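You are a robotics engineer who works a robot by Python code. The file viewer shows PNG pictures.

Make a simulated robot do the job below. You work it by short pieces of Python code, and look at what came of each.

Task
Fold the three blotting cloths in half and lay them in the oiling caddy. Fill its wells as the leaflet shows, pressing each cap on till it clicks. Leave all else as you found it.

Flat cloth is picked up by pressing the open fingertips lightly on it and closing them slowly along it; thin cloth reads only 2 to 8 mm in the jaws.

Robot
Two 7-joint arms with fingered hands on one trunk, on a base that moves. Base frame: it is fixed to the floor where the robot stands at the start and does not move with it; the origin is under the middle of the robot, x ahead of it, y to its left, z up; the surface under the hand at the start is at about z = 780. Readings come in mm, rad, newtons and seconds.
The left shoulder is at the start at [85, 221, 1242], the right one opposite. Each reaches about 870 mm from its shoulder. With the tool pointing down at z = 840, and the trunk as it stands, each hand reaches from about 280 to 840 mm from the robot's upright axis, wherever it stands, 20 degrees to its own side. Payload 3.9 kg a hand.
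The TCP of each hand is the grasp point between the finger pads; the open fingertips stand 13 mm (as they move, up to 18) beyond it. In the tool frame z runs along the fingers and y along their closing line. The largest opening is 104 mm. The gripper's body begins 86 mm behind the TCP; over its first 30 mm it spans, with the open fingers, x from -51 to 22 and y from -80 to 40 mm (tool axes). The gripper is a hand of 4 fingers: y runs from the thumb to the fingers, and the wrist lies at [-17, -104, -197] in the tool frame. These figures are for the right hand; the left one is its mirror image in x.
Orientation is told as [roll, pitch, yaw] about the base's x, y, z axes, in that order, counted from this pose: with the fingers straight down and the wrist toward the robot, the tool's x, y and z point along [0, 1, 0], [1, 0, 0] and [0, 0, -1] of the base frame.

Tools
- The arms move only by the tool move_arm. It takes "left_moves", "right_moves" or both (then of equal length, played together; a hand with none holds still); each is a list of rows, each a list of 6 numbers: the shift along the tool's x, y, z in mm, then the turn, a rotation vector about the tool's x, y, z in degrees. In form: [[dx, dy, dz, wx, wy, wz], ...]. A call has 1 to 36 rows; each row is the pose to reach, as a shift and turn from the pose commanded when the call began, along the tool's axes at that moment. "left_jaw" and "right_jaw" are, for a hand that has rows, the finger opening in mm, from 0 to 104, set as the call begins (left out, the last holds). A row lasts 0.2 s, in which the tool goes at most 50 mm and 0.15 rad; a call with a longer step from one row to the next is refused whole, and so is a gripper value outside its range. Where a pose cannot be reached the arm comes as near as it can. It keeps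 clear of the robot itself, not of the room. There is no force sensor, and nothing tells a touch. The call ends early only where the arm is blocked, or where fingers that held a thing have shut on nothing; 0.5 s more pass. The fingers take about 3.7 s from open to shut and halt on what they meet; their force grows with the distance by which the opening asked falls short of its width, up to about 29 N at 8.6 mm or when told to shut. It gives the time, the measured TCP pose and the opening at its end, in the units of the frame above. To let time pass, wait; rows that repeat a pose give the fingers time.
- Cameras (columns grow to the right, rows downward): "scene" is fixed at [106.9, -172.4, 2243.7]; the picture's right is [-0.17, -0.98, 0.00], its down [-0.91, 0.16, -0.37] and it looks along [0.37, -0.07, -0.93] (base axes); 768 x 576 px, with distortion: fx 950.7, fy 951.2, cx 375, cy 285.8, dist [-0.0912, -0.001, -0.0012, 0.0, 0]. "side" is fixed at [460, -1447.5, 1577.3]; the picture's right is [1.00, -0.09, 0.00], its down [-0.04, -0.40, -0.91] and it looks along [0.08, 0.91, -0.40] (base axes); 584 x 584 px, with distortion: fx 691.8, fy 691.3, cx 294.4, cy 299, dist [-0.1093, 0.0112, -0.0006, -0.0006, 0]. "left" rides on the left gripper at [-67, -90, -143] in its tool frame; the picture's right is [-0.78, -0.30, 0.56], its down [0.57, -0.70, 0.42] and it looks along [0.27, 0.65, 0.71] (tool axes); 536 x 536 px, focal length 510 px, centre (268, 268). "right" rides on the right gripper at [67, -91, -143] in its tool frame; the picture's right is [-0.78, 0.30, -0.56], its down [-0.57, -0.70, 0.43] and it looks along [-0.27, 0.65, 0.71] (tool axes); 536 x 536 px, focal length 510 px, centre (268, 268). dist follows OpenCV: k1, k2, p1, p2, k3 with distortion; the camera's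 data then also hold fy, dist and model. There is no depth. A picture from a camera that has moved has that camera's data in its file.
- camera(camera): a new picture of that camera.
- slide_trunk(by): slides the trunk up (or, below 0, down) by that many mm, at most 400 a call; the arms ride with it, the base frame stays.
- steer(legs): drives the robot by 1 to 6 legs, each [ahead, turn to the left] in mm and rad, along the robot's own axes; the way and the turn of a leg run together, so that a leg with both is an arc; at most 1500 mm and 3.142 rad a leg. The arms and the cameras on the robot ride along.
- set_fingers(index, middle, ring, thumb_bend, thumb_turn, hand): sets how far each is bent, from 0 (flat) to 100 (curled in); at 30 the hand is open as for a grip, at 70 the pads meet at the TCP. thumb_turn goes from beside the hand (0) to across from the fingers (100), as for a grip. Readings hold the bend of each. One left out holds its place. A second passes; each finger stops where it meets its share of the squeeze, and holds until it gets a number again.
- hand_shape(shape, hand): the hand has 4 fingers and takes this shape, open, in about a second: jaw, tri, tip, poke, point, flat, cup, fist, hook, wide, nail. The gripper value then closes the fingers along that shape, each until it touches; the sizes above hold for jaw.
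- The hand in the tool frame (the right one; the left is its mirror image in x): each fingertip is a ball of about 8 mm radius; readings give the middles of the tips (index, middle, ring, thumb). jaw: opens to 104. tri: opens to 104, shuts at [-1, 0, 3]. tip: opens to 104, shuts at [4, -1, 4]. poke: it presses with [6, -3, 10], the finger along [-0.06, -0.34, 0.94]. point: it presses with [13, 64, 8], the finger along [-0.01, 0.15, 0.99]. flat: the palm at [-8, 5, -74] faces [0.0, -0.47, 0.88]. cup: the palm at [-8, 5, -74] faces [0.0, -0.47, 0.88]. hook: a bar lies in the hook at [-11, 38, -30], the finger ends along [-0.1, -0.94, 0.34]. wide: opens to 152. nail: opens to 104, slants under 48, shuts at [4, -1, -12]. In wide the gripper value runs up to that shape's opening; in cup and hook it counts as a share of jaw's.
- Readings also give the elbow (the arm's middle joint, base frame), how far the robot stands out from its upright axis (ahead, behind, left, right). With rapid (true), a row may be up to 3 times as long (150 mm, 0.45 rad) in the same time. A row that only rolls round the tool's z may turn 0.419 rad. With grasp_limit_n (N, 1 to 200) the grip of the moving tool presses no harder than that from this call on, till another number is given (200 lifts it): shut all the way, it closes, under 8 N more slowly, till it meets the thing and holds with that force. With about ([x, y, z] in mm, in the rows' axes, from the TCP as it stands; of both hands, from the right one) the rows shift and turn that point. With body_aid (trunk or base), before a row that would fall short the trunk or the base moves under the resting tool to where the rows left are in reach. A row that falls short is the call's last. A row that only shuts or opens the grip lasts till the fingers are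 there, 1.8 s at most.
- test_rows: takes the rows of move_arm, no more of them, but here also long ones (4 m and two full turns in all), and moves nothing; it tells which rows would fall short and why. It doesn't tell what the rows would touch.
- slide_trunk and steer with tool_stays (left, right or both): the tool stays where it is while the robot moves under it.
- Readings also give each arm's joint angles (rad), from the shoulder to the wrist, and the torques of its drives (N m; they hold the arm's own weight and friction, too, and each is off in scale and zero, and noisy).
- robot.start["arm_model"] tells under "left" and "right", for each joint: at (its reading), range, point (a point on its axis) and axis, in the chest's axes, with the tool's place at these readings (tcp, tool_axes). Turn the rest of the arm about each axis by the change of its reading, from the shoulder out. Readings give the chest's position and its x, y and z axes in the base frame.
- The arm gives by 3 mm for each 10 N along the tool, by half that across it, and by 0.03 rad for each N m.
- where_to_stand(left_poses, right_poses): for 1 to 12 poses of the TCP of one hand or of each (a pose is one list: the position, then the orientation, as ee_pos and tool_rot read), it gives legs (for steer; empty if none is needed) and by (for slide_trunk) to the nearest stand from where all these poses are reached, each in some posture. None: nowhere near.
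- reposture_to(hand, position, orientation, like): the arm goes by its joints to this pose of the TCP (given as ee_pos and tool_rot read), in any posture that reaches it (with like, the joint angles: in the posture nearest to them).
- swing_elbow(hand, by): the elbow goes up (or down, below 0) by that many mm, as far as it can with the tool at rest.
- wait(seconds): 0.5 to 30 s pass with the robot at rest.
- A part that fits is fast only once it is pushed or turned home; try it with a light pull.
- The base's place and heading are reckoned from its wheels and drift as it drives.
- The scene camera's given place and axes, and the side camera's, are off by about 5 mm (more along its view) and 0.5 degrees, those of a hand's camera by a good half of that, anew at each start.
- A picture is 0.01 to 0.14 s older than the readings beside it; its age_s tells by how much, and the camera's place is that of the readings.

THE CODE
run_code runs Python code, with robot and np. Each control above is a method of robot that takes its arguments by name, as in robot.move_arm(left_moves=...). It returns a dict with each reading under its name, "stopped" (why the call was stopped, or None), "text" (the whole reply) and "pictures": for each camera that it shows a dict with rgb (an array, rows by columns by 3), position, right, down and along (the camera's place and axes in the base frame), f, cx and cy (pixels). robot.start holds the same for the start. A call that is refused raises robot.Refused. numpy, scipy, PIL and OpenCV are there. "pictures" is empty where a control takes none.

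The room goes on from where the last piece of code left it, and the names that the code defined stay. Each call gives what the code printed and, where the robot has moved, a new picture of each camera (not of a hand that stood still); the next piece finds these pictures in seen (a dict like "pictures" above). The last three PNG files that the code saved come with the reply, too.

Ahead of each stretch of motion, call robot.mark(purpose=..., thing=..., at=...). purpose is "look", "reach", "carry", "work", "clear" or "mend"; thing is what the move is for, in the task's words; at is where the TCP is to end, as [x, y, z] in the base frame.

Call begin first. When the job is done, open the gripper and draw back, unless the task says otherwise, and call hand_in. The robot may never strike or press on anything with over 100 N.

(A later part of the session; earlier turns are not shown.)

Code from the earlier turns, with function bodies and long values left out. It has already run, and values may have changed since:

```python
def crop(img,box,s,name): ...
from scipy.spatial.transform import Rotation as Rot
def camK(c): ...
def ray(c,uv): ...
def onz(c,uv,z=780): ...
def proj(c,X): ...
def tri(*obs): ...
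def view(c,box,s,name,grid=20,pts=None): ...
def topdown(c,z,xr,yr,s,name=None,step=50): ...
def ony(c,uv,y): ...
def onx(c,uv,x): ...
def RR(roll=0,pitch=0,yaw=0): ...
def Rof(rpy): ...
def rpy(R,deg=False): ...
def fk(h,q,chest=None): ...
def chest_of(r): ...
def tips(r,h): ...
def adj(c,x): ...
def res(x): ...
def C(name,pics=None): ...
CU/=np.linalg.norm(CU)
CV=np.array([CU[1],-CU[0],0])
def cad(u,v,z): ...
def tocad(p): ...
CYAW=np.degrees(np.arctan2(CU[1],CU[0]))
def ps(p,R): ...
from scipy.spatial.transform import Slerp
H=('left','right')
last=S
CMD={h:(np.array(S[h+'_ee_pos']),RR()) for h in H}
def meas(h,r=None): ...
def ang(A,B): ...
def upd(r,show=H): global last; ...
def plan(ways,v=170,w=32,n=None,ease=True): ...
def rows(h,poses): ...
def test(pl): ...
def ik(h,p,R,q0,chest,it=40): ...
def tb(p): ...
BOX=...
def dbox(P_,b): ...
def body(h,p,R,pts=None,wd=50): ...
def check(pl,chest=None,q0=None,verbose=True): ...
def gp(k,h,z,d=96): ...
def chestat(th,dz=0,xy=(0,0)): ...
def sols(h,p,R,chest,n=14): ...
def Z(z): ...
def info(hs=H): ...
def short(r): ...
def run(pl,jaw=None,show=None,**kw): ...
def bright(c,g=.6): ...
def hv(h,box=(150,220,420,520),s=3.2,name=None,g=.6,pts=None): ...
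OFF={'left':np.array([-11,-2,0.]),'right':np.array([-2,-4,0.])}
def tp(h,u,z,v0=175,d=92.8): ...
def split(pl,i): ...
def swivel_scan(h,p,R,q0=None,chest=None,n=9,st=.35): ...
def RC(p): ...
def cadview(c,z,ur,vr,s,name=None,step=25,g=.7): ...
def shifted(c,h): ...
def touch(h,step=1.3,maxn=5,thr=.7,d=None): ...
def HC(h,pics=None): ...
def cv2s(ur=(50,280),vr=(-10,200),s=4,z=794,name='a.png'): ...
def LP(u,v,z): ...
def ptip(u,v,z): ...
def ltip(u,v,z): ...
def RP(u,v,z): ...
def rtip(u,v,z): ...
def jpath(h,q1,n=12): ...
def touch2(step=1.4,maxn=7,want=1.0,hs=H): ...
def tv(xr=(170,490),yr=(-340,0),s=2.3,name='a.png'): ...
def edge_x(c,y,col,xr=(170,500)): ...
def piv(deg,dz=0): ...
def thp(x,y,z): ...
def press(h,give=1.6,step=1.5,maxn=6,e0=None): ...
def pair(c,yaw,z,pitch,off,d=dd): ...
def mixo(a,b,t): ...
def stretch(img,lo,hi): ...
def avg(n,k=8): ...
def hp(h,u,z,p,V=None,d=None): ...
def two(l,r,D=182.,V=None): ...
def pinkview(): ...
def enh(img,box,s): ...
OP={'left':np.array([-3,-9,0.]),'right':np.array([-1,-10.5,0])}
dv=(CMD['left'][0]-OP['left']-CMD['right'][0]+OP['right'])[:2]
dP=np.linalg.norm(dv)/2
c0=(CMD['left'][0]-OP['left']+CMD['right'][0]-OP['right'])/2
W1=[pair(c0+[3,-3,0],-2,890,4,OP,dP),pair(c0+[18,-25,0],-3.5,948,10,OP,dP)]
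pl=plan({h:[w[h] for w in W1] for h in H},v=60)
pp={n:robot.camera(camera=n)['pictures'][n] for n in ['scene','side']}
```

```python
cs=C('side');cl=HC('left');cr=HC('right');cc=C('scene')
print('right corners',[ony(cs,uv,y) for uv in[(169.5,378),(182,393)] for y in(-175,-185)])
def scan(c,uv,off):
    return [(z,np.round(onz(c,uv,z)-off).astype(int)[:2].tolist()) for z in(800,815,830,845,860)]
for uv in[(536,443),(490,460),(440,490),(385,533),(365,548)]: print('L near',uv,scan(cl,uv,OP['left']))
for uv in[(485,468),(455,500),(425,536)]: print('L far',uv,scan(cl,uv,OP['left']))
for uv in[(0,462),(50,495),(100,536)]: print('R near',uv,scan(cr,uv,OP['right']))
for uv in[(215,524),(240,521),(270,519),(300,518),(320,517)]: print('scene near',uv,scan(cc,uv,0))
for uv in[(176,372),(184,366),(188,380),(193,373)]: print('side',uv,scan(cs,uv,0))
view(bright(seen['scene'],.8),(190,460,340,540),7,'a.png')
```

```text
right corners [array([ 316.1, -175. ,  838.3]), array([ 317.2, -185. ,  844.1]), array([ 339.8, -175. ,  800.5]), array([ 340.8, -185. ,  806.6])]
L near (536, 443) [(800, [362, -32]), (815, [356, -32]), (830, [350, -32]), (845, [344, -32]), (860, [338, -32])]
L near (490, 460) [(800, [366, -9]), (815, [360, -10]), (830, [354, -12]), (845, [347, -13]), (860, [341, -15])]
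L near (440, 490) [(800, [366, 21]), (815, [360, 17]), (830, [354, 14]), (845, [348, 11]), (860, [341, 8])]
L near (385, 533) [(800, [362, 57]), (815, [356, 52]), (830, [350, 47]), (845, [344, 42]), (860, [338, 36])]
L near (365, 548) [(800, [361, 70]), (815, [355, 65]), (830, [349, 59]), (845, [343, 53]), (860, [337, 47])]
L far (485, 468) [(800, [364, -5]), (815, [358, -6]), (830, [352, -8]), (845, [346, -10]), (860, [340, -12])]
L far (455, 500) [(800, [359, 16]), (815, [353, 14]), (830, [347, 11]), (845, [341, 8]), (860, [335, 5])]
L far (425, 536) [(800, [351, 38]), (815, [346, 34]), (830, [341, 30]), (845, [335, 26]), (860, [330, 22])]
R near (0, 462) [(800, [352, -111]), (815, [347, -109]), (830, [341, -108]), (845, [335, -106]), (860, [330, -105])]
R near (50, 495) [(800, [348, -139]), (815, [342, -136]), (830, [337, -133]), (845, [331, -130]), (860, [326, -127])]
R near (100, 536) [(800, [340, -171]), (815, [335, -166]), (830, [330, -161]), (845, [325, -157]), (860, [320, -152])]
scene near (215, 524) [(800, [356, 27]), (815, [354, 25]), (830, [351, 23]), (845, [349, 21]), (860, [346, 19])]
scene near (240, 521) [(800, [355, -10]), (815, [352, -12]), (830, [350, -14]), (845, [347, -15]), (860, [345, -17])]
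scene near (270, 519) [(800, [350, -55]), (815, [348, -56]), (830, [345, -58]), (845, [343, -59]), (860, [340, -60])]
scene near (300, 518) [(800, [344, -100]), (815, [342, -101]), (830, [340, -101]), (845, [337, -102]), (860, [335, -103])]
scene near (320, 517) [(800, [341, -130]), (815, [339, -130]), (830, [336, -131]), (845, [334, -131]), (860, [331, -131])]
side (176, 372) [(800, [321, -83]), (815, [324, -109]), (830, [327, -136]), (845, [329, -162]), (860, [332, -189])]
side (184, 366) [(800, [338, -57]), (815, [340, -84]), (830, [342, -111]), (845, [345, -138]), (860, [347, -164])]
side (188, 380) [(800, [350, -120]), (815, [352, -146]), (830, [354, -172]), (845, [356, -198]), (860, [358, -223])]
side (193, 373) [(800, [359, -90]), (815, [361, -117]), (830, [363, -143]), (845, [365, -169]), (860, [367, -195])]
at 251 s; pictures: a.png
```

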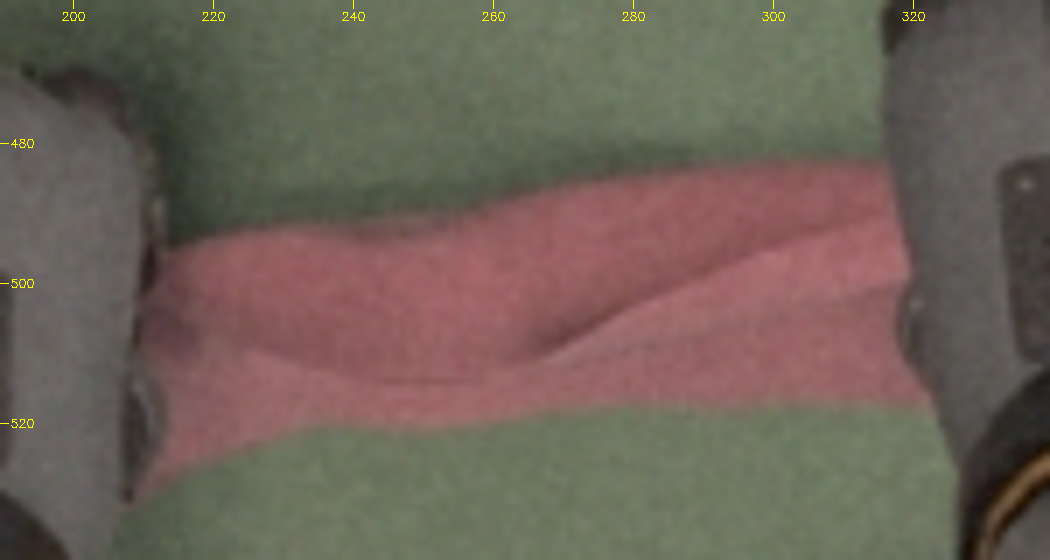

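```python
VP=195
c1=(CMD['left'][0]-OP['left']+CMD['right'][0]-OP['right'])/2
OT={'left':OFF['left']+5*CU+6*CV*0,'right':OFF['right']}
ct=cad(100,VP,0)
WA=[pair(c1*.7+ct*.3+[-15,-15,0],-4.2,974,15,mixo(OP,OT,.3),dP),pair(c1*.25+ct*.75+[-12,-15,0],-5,980,22,mixo(OP,OT,.75),dP),pair(cad(92,VP,0),CYAW,970,25,OT,dP),pair(ct,CYAW,958,25,OT,dP)]
WB=[pair(cad(u,VP,0),CYAW,z,p,OT,dP) for u,z,p in[(103,946,25),(116,930,25),(128,910,25),(146,888,25),(172,860,25),(196,834,25),(208,821,25)]]
pl=plan({h:[w[h] for w in WA+WB] for h in H})
check(pl);test(pl)
```

```text
left N 18 ikerr 0.3 q [0.89, -0.2, -1.03, 0.23, -0.63, -0.72, 1.93] elb [ 302.7   22.2 1110.9] {}
right N 18 ikerr 0.3 q [0.62, 0.37, -0.67, 0.72, -0.1, -0.08, 0.88] elb [ 173.1 -355.2 1076.8] {}
arm-arm (5, 0)
test 18 every row is in reach
left fingertips at the last pose, as now bent (base frame): [[686.0, -249.0, 818.0], [685.0, -230.0, 819.0], [685.0, -212.0, 821.0], [675.0, -241.0, 814.0]]
right fingertips at the last pose, as now bent (base frame): [[673.0, -418.0, 819.0], [670.0, -435.0, 819.0], [666.0, -453.0, 822.0], [665.0, -425.0, 818.0]]
at 251 s; pictures: scene, side
```

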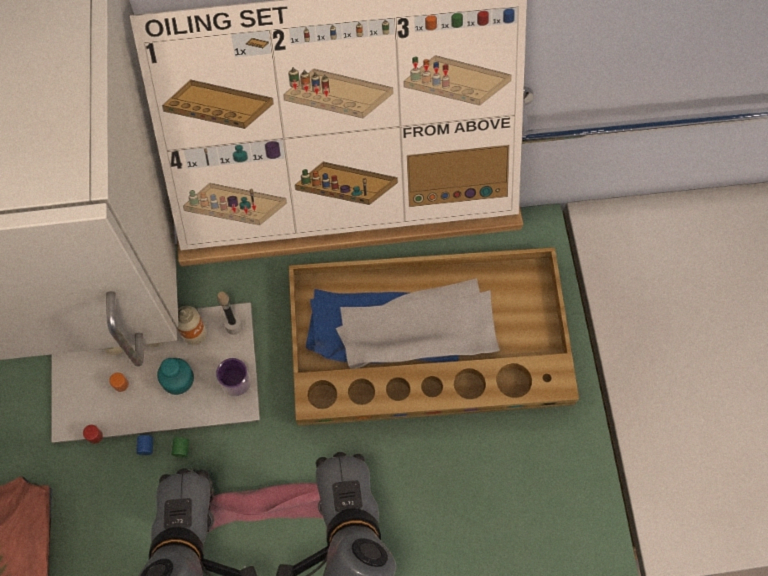

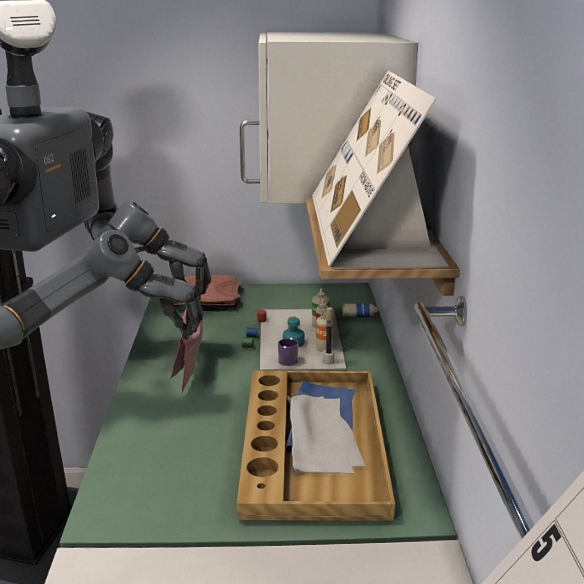

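```python
VP=178
ct=cad(100,VP,0)
WA=[pair(c1*.7+ct*.3+[-15,-15,0],-4.2,974,15,mixo(OP,OT,.3),dP),pair(c1*.25+ct*.75+[-12,-15,0],-5,980,22,mixo(OP,OT,.75),dP),pair(cad(88,VP,0),CYAW,974,26,OT,dP),pair(ct,CYAW,960,26,OT,dP)]
pl=plan({h:[w[h] for w in WA] for h in H},v=110)
check(pl)
robot.mark(purpose='carry',thing='pink blotting cloth',at=pair(cad(208,VP,0),CYAW,821,26,OT,dP)['right'][0].tolist())
try: r=run(pl)
except RuntimeError as e: print(e)
pp={n:robot.camera(camera=n)['pictures'][n] for n in ['scene','side']}
view(bright(pp['side'],.8),(240,310,400,480),6,'b.png')
view(bright(pp['scene'],.8),(280,230,580,420),3.5,'a.png')
```

```text
left N 17 ikerr 0.1 q [0.48, 0.08, -0.91, 1.46, -0.63, -1.31, 1.33] elb [ 275.2  136.5 1035.5] {}
right N 17 ikerr 0.2 q [0.31, 0.9, -0.69, 1.77, 0.02, -0.56, 1.01] elb [  41.8 -463.5 1109.5] {}
arm-arm (5, 0)
t=254.9 left [ 575.7 -214.4  959.6] [ -0.1 -26.   -5.4] w 0.0 err [-0.7 -0.4 -0.4] 0.13 elb [308.0, 151.0, 1053.0]
t=254.9 right [ 562.7 -397.4  960. ] [ -0.  -25.9  -5.5] w 0.0 err [-0.7 -0.5  0. ] 0.18 elb [41.1, -463.1, 1107.9]
at 256 s; pictures: scene, right, left, side, b.png, a.png
```

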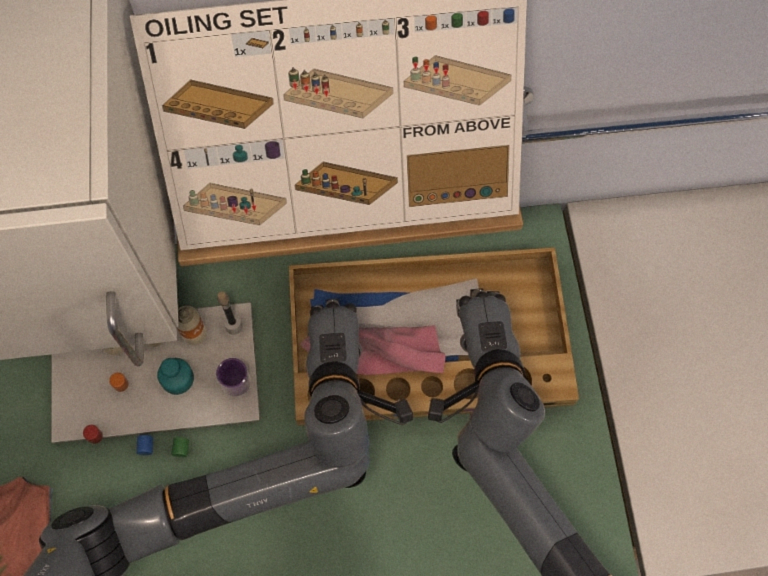

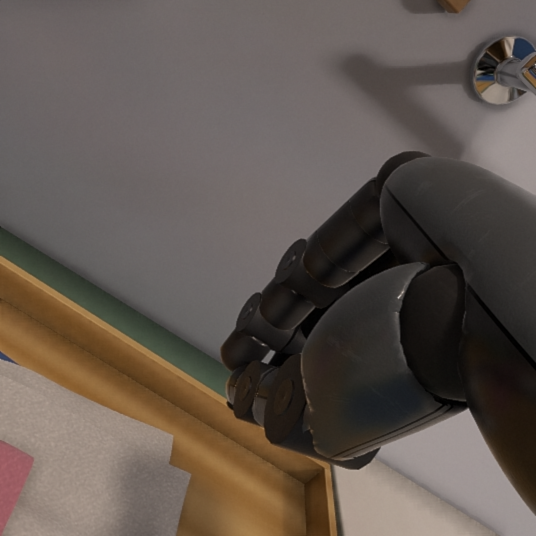

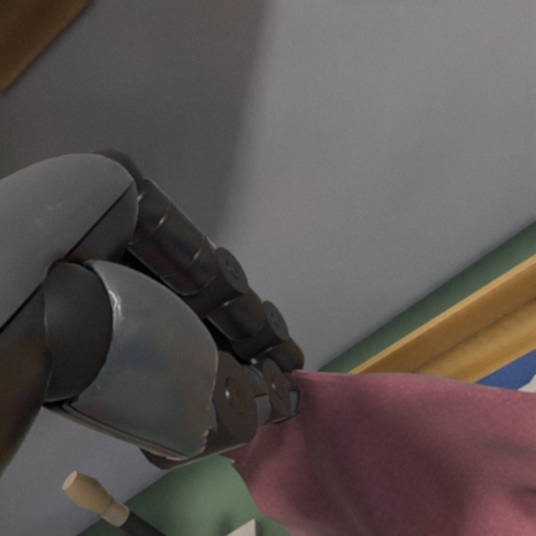

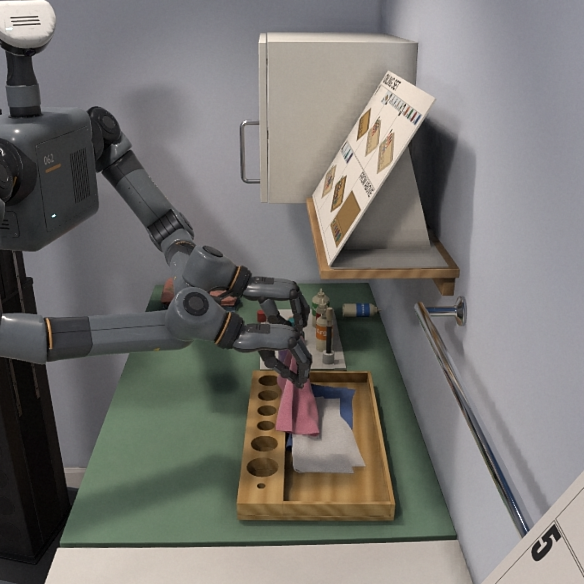

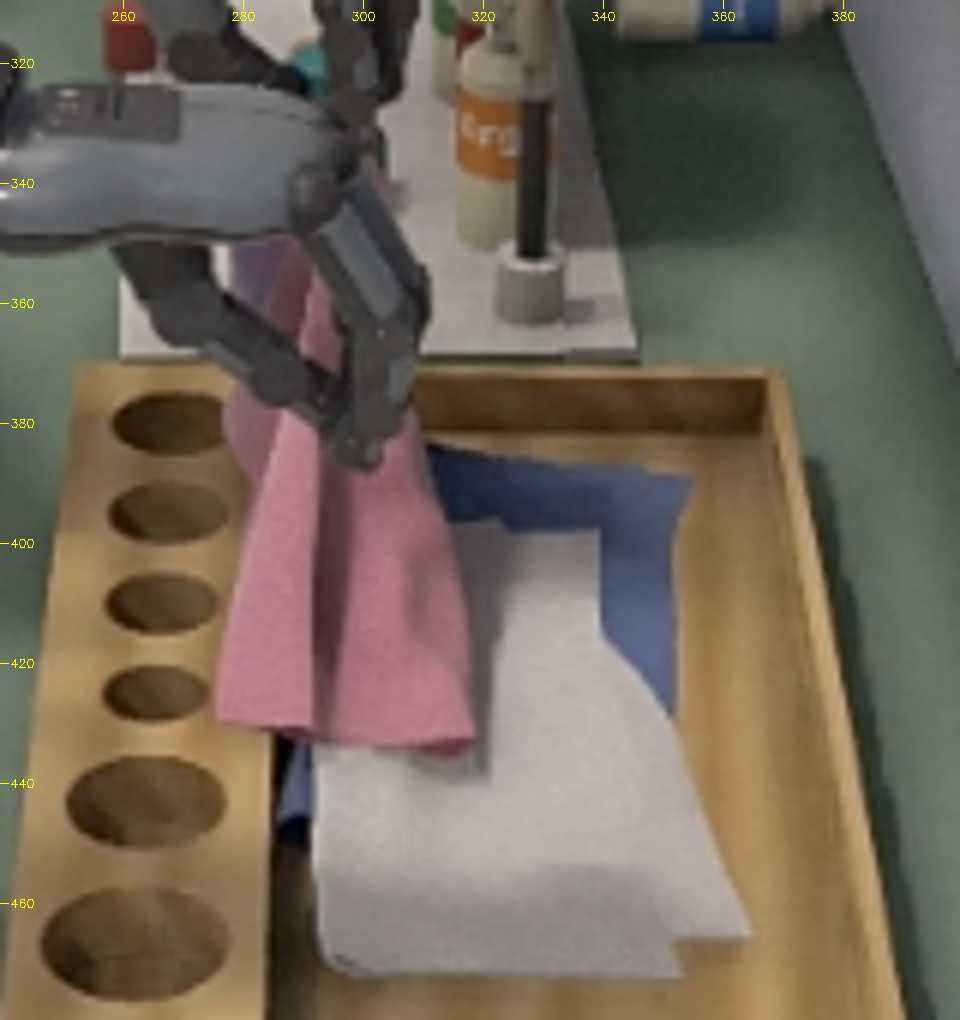

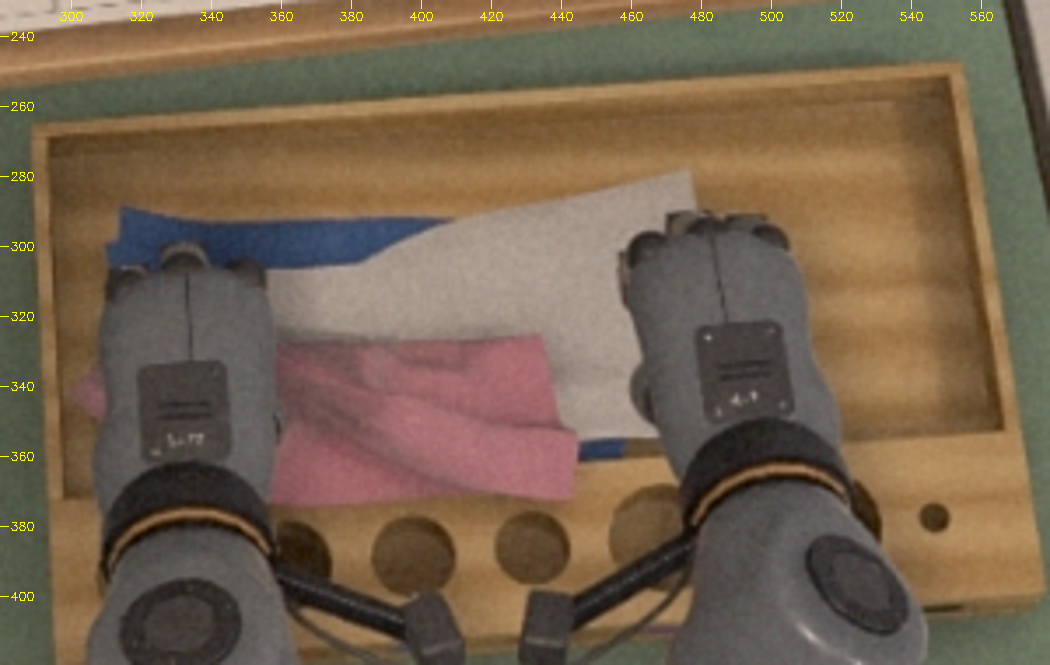

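```python
def HS(h,psi,down=0):
    ps=np.radians(psi);d=np.radians(down)
    z=np.array([np.cos(ps)*np.cos(d),np.sin(ps)*np.cos(d),-np.sin(d)]);up=np.array([np.cos(ps)*np.sin(d),np.sin(ps)*np.sin(d),np.cos(d)])
    x=up if h=='right' else -up
    return np.column_stack([x,np.cross(z,x),z])
BOX['caddy']=((500,-545,780),(760,-100,817))
Rr0=CMD['right'][1];Rr1=HS('right',65,10)
sl=Slerp([0,1],Rot.from_matrix([Rr0,Rr1]))
print(np.degrees(ang(Rr0,Rr1)))
ways={'left':[(np.array([560,-240,1010.]),RR(0,-25,-10)),(np.array([520,-280,1065.]),RR(0,-25,-18)),(np.array([470,-300,1105.]),RR(0,-25,-26)),(np.array([435,-300,1115.]),RR(0,-25,-30))],
 'right':[(np.array([530,-470,965.]),sl(.2).as_matrix()),(np.array([460,-500,950.]),sl(.5).as_matrix()),(np.array([400,-480,925.]),sl(.8).as_matrix()),(np.array([365,-450,905.]),Rr1)]}
pl=plan(ways,v=110,w=36)
check(pl);test(pl)
```

```text
81.0475588084234
left N 15 ikerr 0.3 q [0.72, 0.05, -1.06, 1.88, -0.29, -1.57, 1.06] elb [ 317.1  100.4 1073.3] {'shelf': (62, 5)}
right N 15 ikerr 0.2 q [0.35, 1.35, -1.4, 1.5, 0.81, 0.96, 1.71] elb [  -8.5 -514.4 1206.2] {}
arm-arm (15, 0)
test 15 every row is in reach
left fingertips at the last pose, as now bent (base frame): [[434.0, -308.0, 1112.0], [441.0, -291.0, 1113.0], [449.0, -275.0, 1114.0], [428.0, -297.0, 1108.0]]
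right fingertips at the last pose, as now bent (base frame): [[371.0, -448.0, 911.0], [368.0, -450.0, 893.0], [366.0, -457.0, 875.0], [360.0, -446.0, 903.0]]
at 259 s; pictures: scene, side
```

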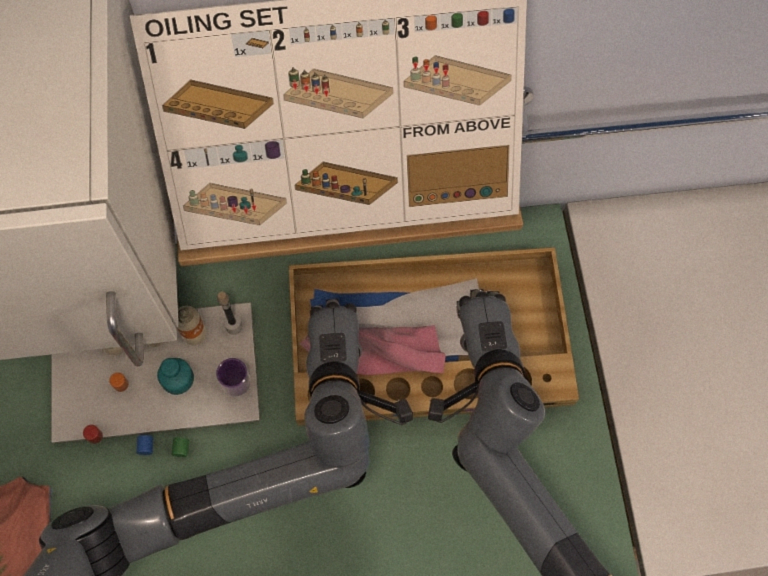

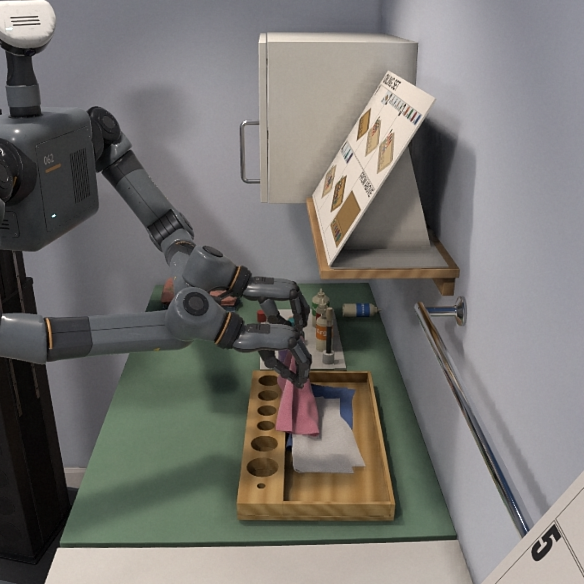

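```python
robot.mark(purpose='mend',thing='pink blotting cloth',at=[435,-300,1115])
try: r=run(pl,jaw={'right':70})
except RuntimeError as e: print(e)
print(last['right_joint angles'])
pp={n:robot.camera(camera=n)['pictures'][n] for n in ['scene','side']}
view(bright(pp['side'],.8),(150,270,310,440),6,'b.png')
```

```text
t=263.0 left [ 434.9 -300.8 1113.9] [  0.2 -25.1 -30. ] w 0.0 err [-0.1 -0.8 -1.1] 0.24 elb [356.9, 112.1, 1107.0]
t=263.0 right [ 364.1 -450.6  904.6] [ 80.   -0.2 -25.2] w 71.0 err [-0.9 -0.6 -0.4] 0.27 elb [-14.1, -513.0, 1202.1]
[0.309, 1.339, -1.339, 1.489, 0.777, 0.949, 1.726]
at 264 s; pictures: scene, right, left, side, b.png
```

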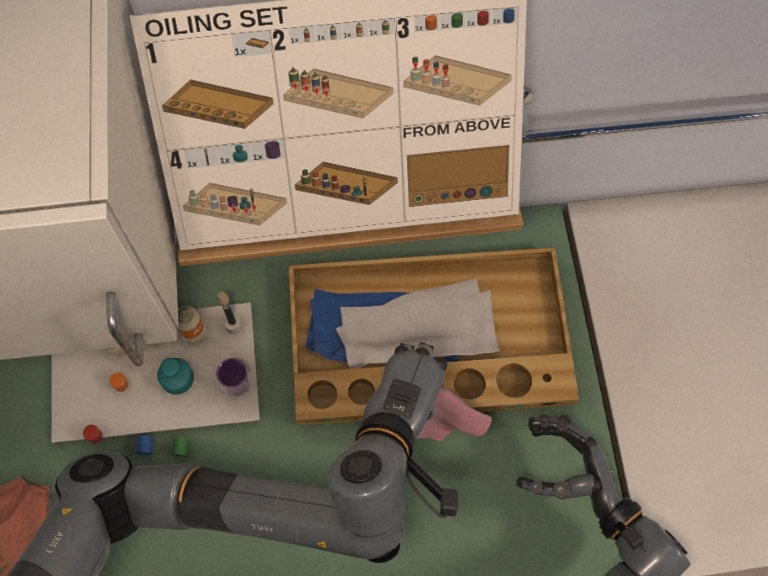

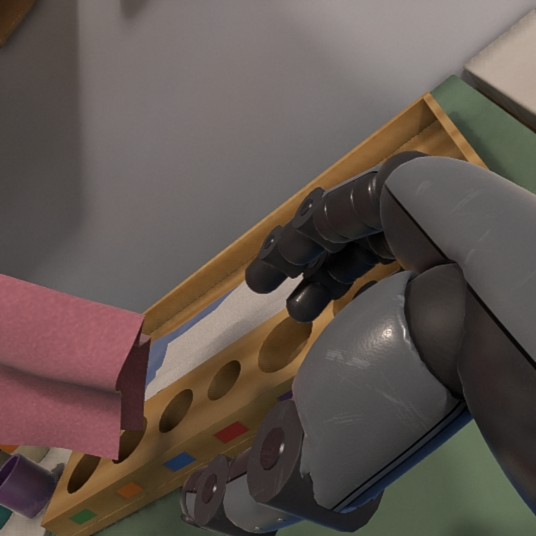

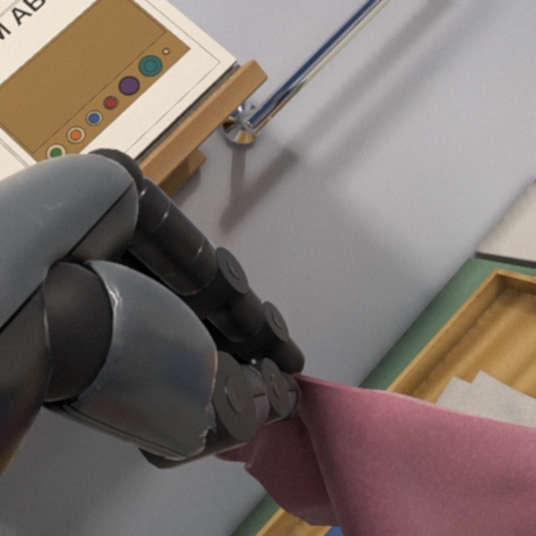

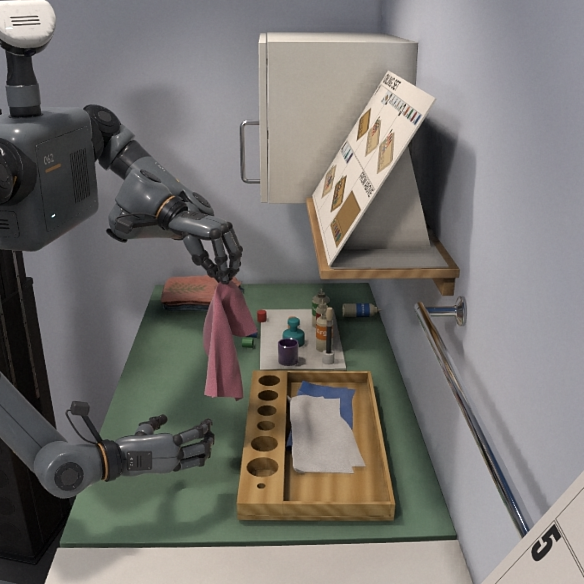

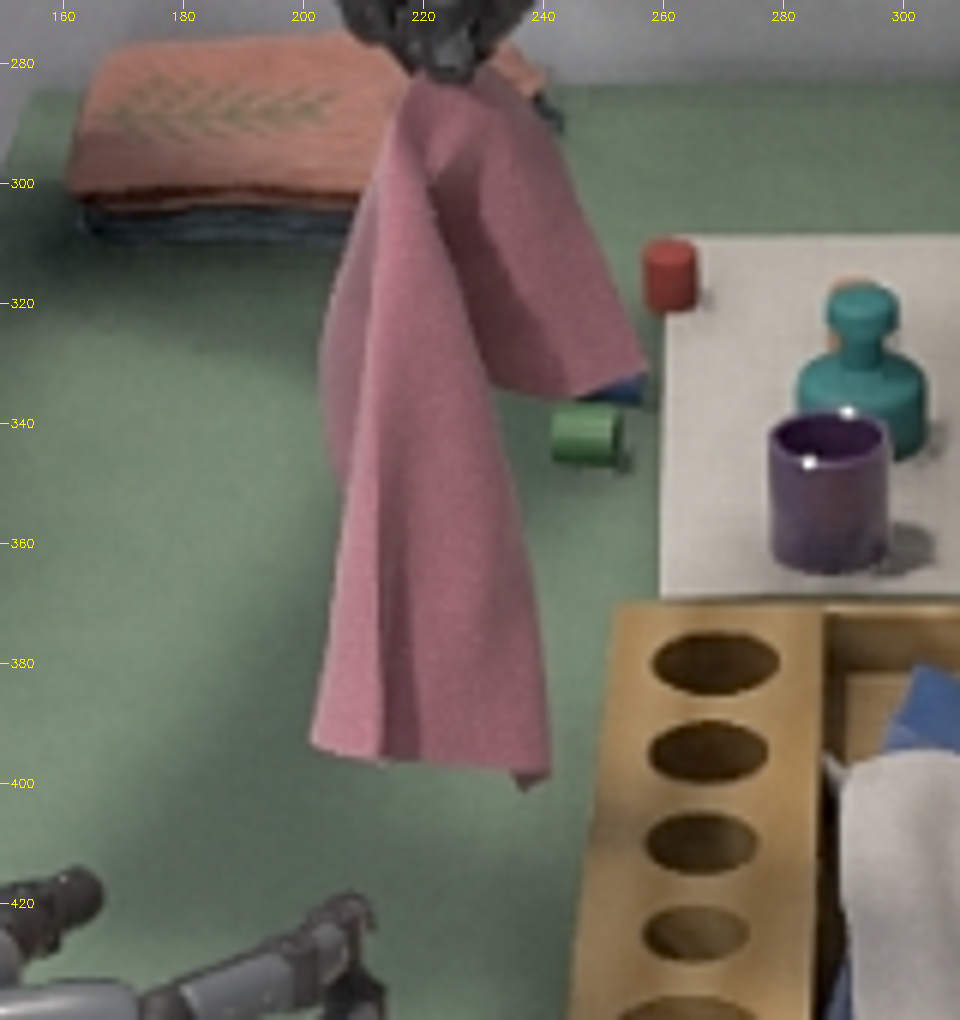

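```python
P7=dict(seen)
view(bright(seen['right'],.6),(0,260,200,480),5,'a.png',grid=10)
view(bright(seen['scene'],.7),(400,375,510,455),9,'b.png',grid=10)
view(bright(seen['side'],.7),(195,360,250,410),16,'c.png',grid=5)
```

```text
at 264 s; pictures: a.png, b.png, c.png
```

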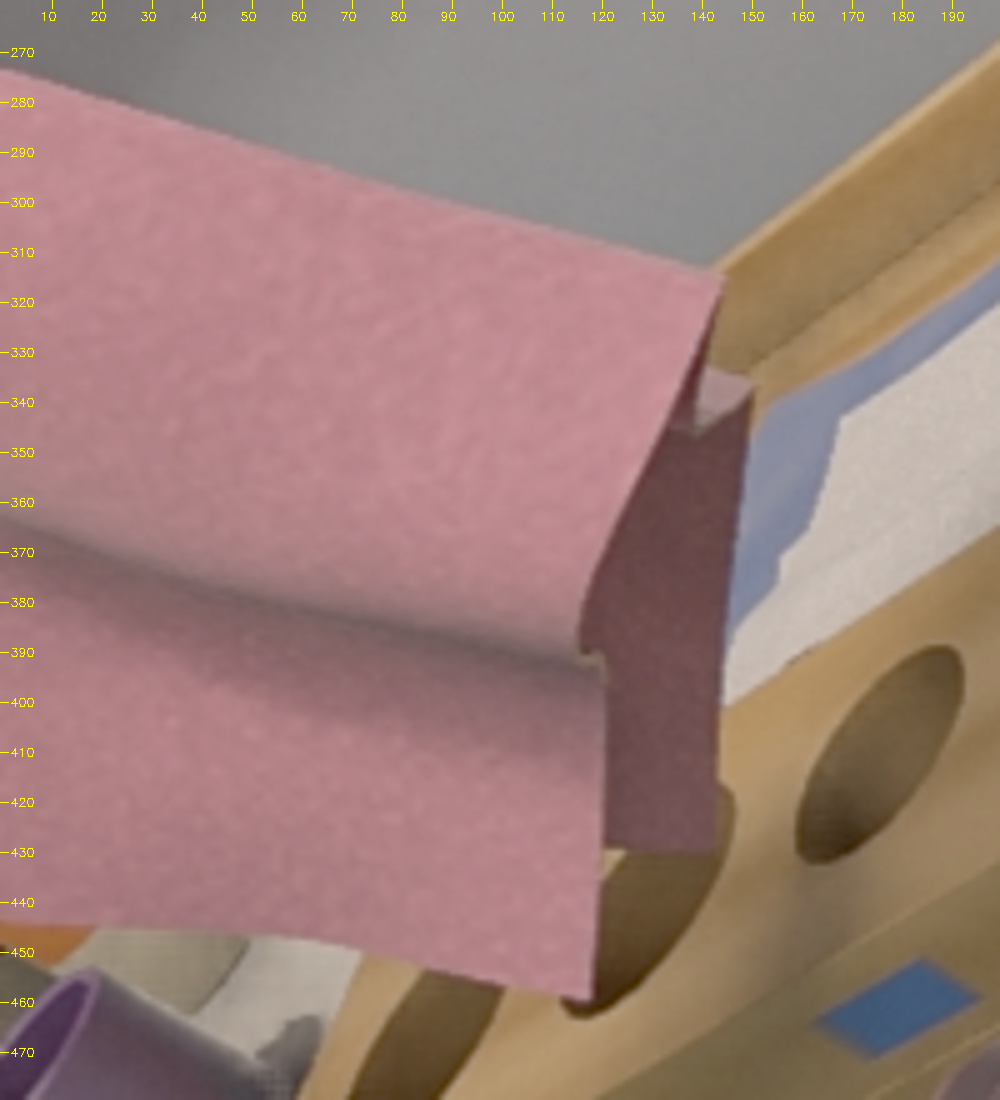

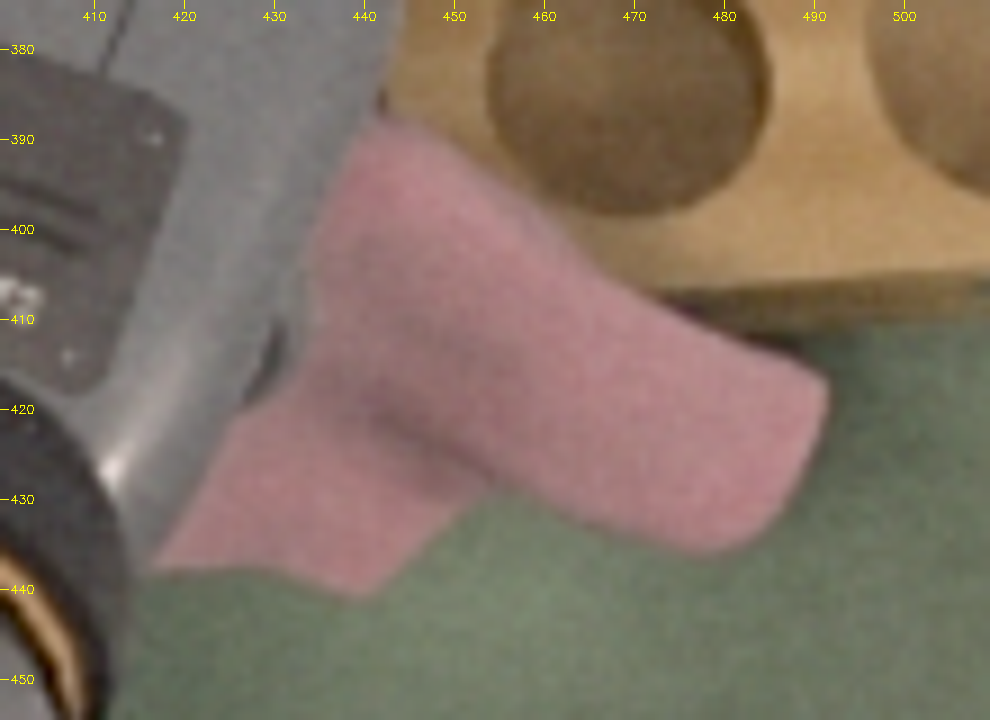

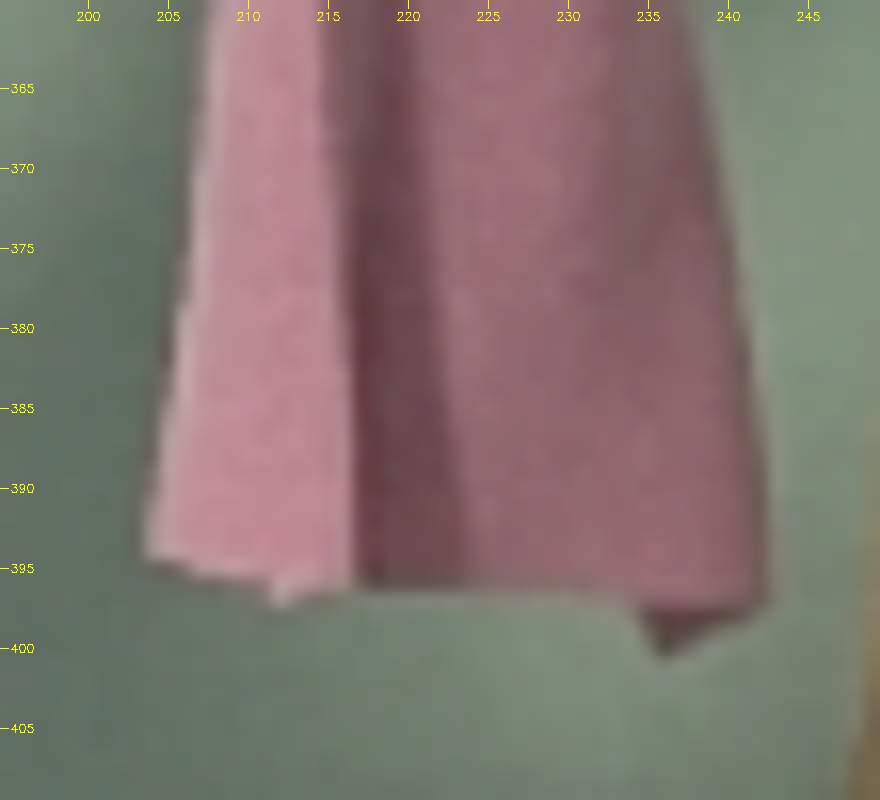

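```python
P7={n:robot.camera(camera=n)['pictures'][n] for n in ['scene','side','right','left']}
view(bright(P7['right'],.6),(0,260,200,480),5,'a.png',grid=10)
cs=C('side',P7);cc=C('scene',P7);cr=HC('right',P7)
offR=np.array([-1.5,-8,0])
def along(uv,ds=np.arange(200,420,20)):
    o=np.array(cr['position']);d=ray(cr,uv)
    d=d[1] if isinstance(d,tuple) else d
    d=d/np.linalg.norm(d)
    return np.array([o+d*s-offR for s in ds])
key={'A':(143,315),'B':(116,385),'C':(118,459),'D':(150,336),'E':(142,430)}
X=np.vstack([along(uv) for uv in key.values()])
view(bright(P7['scene'],.7),(380,355,520,465),7,'b.png',grid=10,pts=proj(cc,X))
view(bright(P7['side'],.7),(185,350,265,440),11,'c.png',grid=5,pts=proj(cs,X))
for k,uv in key.items():
    Y=along(uv);print(k,[(int(s),np.round(y).astype(int).tolist(),np.round(a).astype(int).tolist(),np.round(b).astype(int).tolist()) for s,y,a,b in zip(np.arange(200,420,20),Y,proj(cs,Y),proj(cc,Y))])
```

```text
A [(200, [388, -415, 940], [197, 396], [511, 433]), (220, [404, -404, 934], [207, 395], [501, 424]), (240, [420, -393, 929], [216, 394], [490, 416]), (260, [436, -383, 923], [225, 393], [480, 407]), (280, [452, -372, 918], [234, 392], [470, 399]), (300, [468, -361, 912], [243, 391], [461, 391]), (320, [484, -351, 907], [252, 391], [451, 382]), (340, [500, -340, 901], [260, 390], [442, 374]), (360, [516, -329, 896], [269, 389], [432, 367]), (380, [532, -319, 890], [277, 388], [423, 359]), (400, [548, -308, 885], [285, 388], [414, 351])]
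B [(200, [370, -396, 932], [188, 394], [500, 449]), (220, [384, -383, 925], [196, 393], [488, 442]), (240, [399, -370, 919], [205, 392], [477, 435]), (260, [413, -358, 913], [213, 391], [466, 428]), (280, [427, -345, 906], [221, 391], [455, 421]), (300, [441, -333, 900], [229, 390], [444, 414]), (320, [456, -320, 894], [236, 389], [434, 407]), (340, [470, -308, 887], [244, 388], [423, 400]), (360, [484, -295, 881], [251, 387], [413, 394]), (380, [498, -282, 875], [258, 386], [403, 387]), (400, [513, -270, 868], [265, 385], [393, 381])]
C [(200, [352, -385, 917], [178, 399], [494, 465]), (220, [365, -372, 909], [186, 398], [482, 459]), (240, [377, -358, 901], [193, 398], [471, 454]), (260, [389, -344, 893], [201, 397], [459, 448]), (280, [402, -331, 885], [208, 397], [448, 443]), (300, [414, -317, 878], [215, 396], [437, 437]), (320, [427, -304, 870], [221, 396], [426, 432]), (340, [439, -290, 862], [228, 395], [415, 427]), (360, [451, -276, 854], [234, 395], [404, 421]), (380, [464, -263, 846], [241, 394], [394, 416]), (400, [476, -249, 838], [247, 394], [383, 411])]
D [(200, [384, -412, 933], [195, 398], [509, 438]), (220, [399, -401, 927], [204, 398], [499, 429]), (240, [415, -390, 921], [213, 397], [489, 421]), (260, [431, -379, 914], [222, 397], [478, 413]), (280, [446, -368, 908], [231, 396], [468, 405]), (300, [462, -357, 902], [240, 395], [458, 397]), (320, [477, -347, 896], [248, 395], [449, 389]), (340, [493, -336, 890], [256, 394], [439, 382]), (360, [508, -325, 883], [264, 394], [430, 374]), (380, [524, -314, 877], [272, 393], [420, 367]), (400, [540, -303, 871], [280, 392], [411, 360])]
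E [(200, [361, -394, 915], [183, 402], [499, 458]), (220, [374, -381, 907], [191, 402], [488, 452]), (240, [387, -369, 900], [199, 401], [476, 446]), (260, [400, -356, 892], [206, 401], [465, 440]), (280, [414, -343, 884], [214, 401], [454, 434]), (300, [427, -331, 876], [221, 400], [444, 428]), (320, [440, -318, 868], [228, 400], [433, 422]), (340, [453, -305, 860], [235, 400], [423, 416]), (360, [467, -293, 852], [242, 400], [413, 410]), (380, [480, -280, 844], [249, 399], [403, 405]), (400, [493, -267, 836], [256, 399], [393, 399])]
at 266 s; pictures: a.png, b.png, c.png
```

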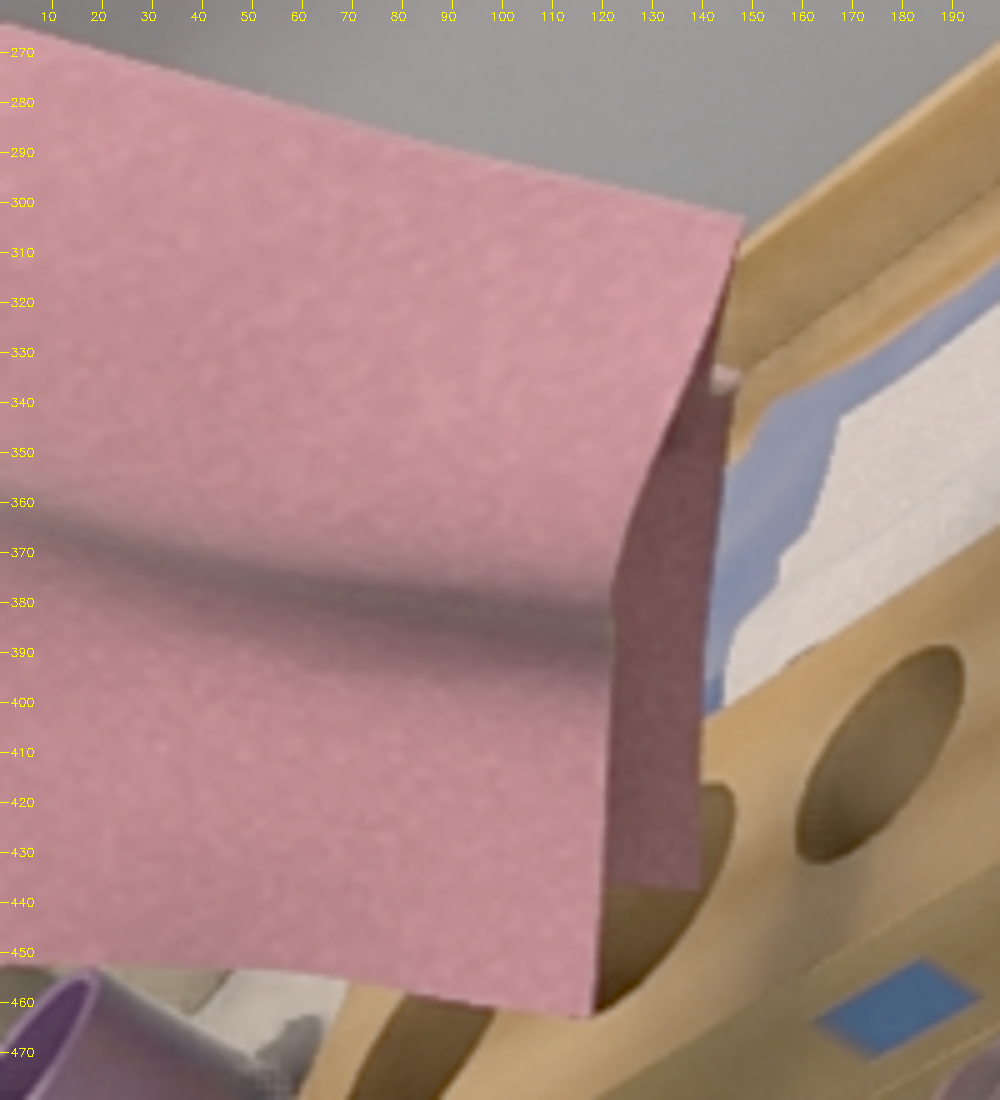

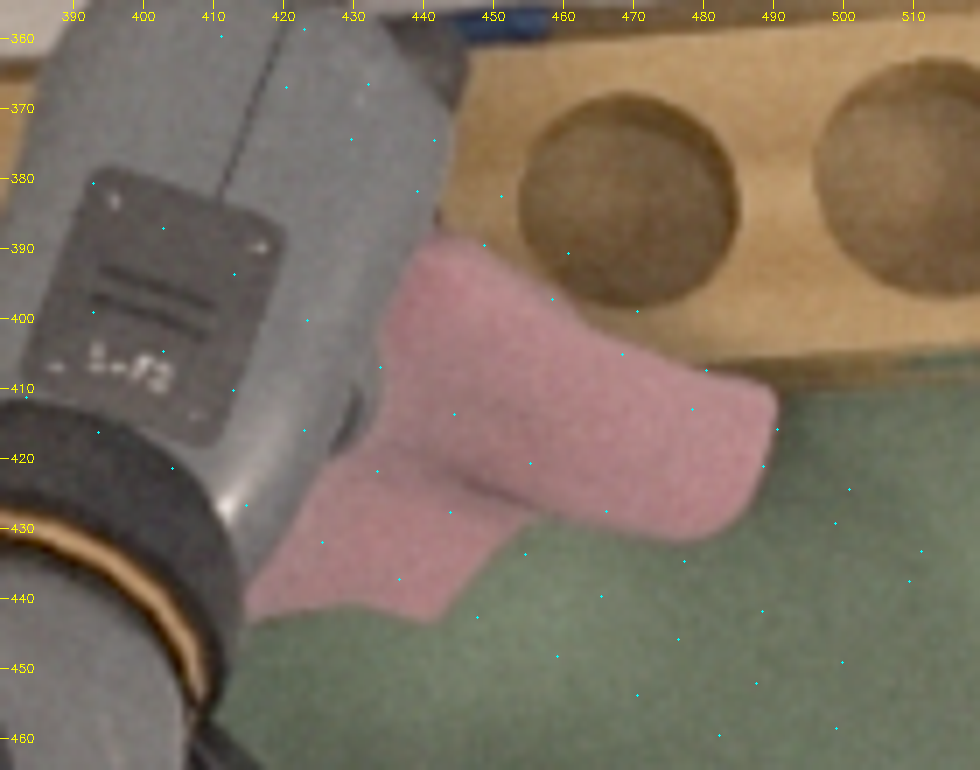

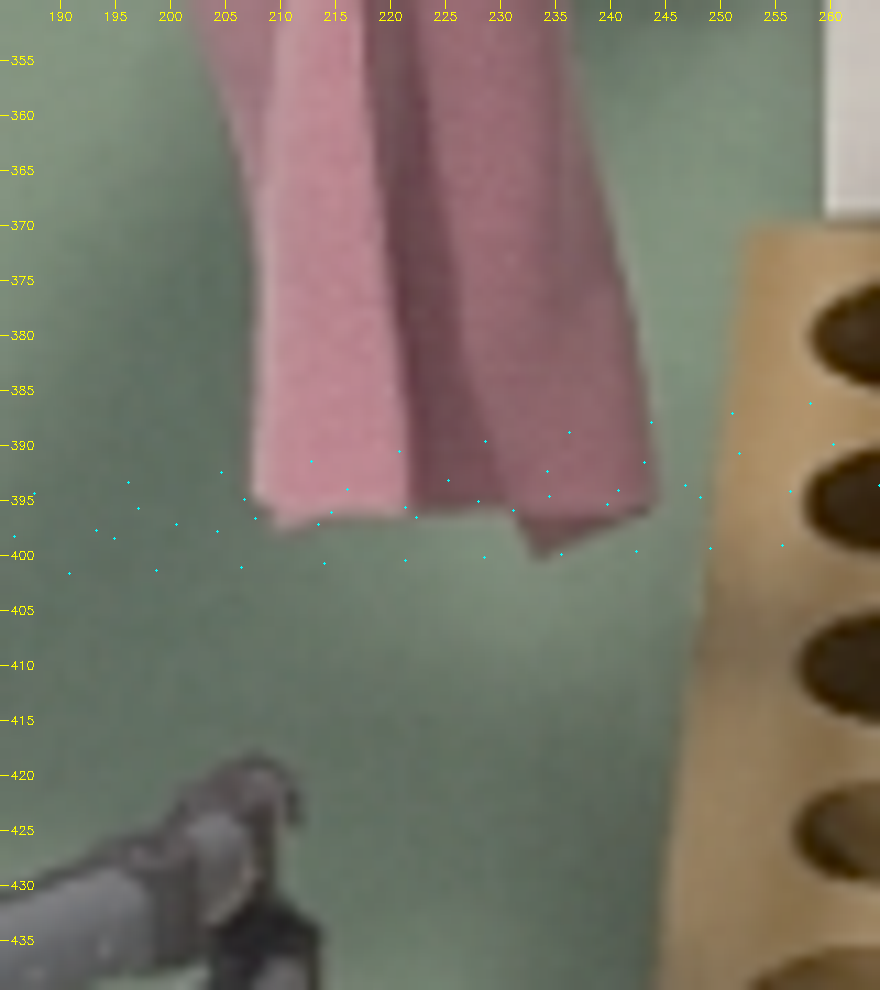

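```python
RK=HS('right',92,24)
gK=np.array([417.5,-369,944.])
pre=gK-RK[:,2]*48
pl=plan({'right':[(np.array([400,-445,945.]),Slerp([0,1],Rot.from_matrix([CMD['right'][1],RK]))(.6).as_matrix()),(pre,RK)]},v=70,w=25)
check(pl)
robot.mark(purpose='mend',thing='pink blotting cloth',at=gK.tolist())
try: r=run(pl,jaw=58)
except RuntimeError as e: print(e)
print(last['right_joint angles'],tips(last,'right'))
pp={n:robot.camera(camera=n)['pictures'][n] for n in ['scene','side']}
G=np.array([gK+RK@np.array(t) for t in[(0,0,0),(9,37,4),(-11,37,4),(0,-37,3)]])
view(bright(pp['scene'],.7),(400,365,560,485),6,'b.png',grid=10,pts=proj(C('scene',pp),np.vstack([G,tips(last,'right')])-offR))
```

```text
right N 9 ikerr 0.1 q [0.74, 1.33, -1.53, 1.33, 0.23, 1.0, 2.09] elb [  54.3 -519.6 1237. ] {}
arm-arm (169, 7)
t=268.2 right [ 418.1 -413.7  963.6] [65.9  0.1  2.1] w 58.3 err [-0.9 -0.9  0.1] 0.2 elb [53.2, -520.2, 1237.0]
[0.735, 1.33, -1.525, 1.332, 0.215, 1.004, 2.1] [[ 454.8 -404.3  971.3]
 [ 455.4 -413.4  952.5]
 [ 456.6 -425.   932.9]
 [ 379.9 -412.6  962.9]]
at 269 s; pictures: scene, right, side, b.png
```

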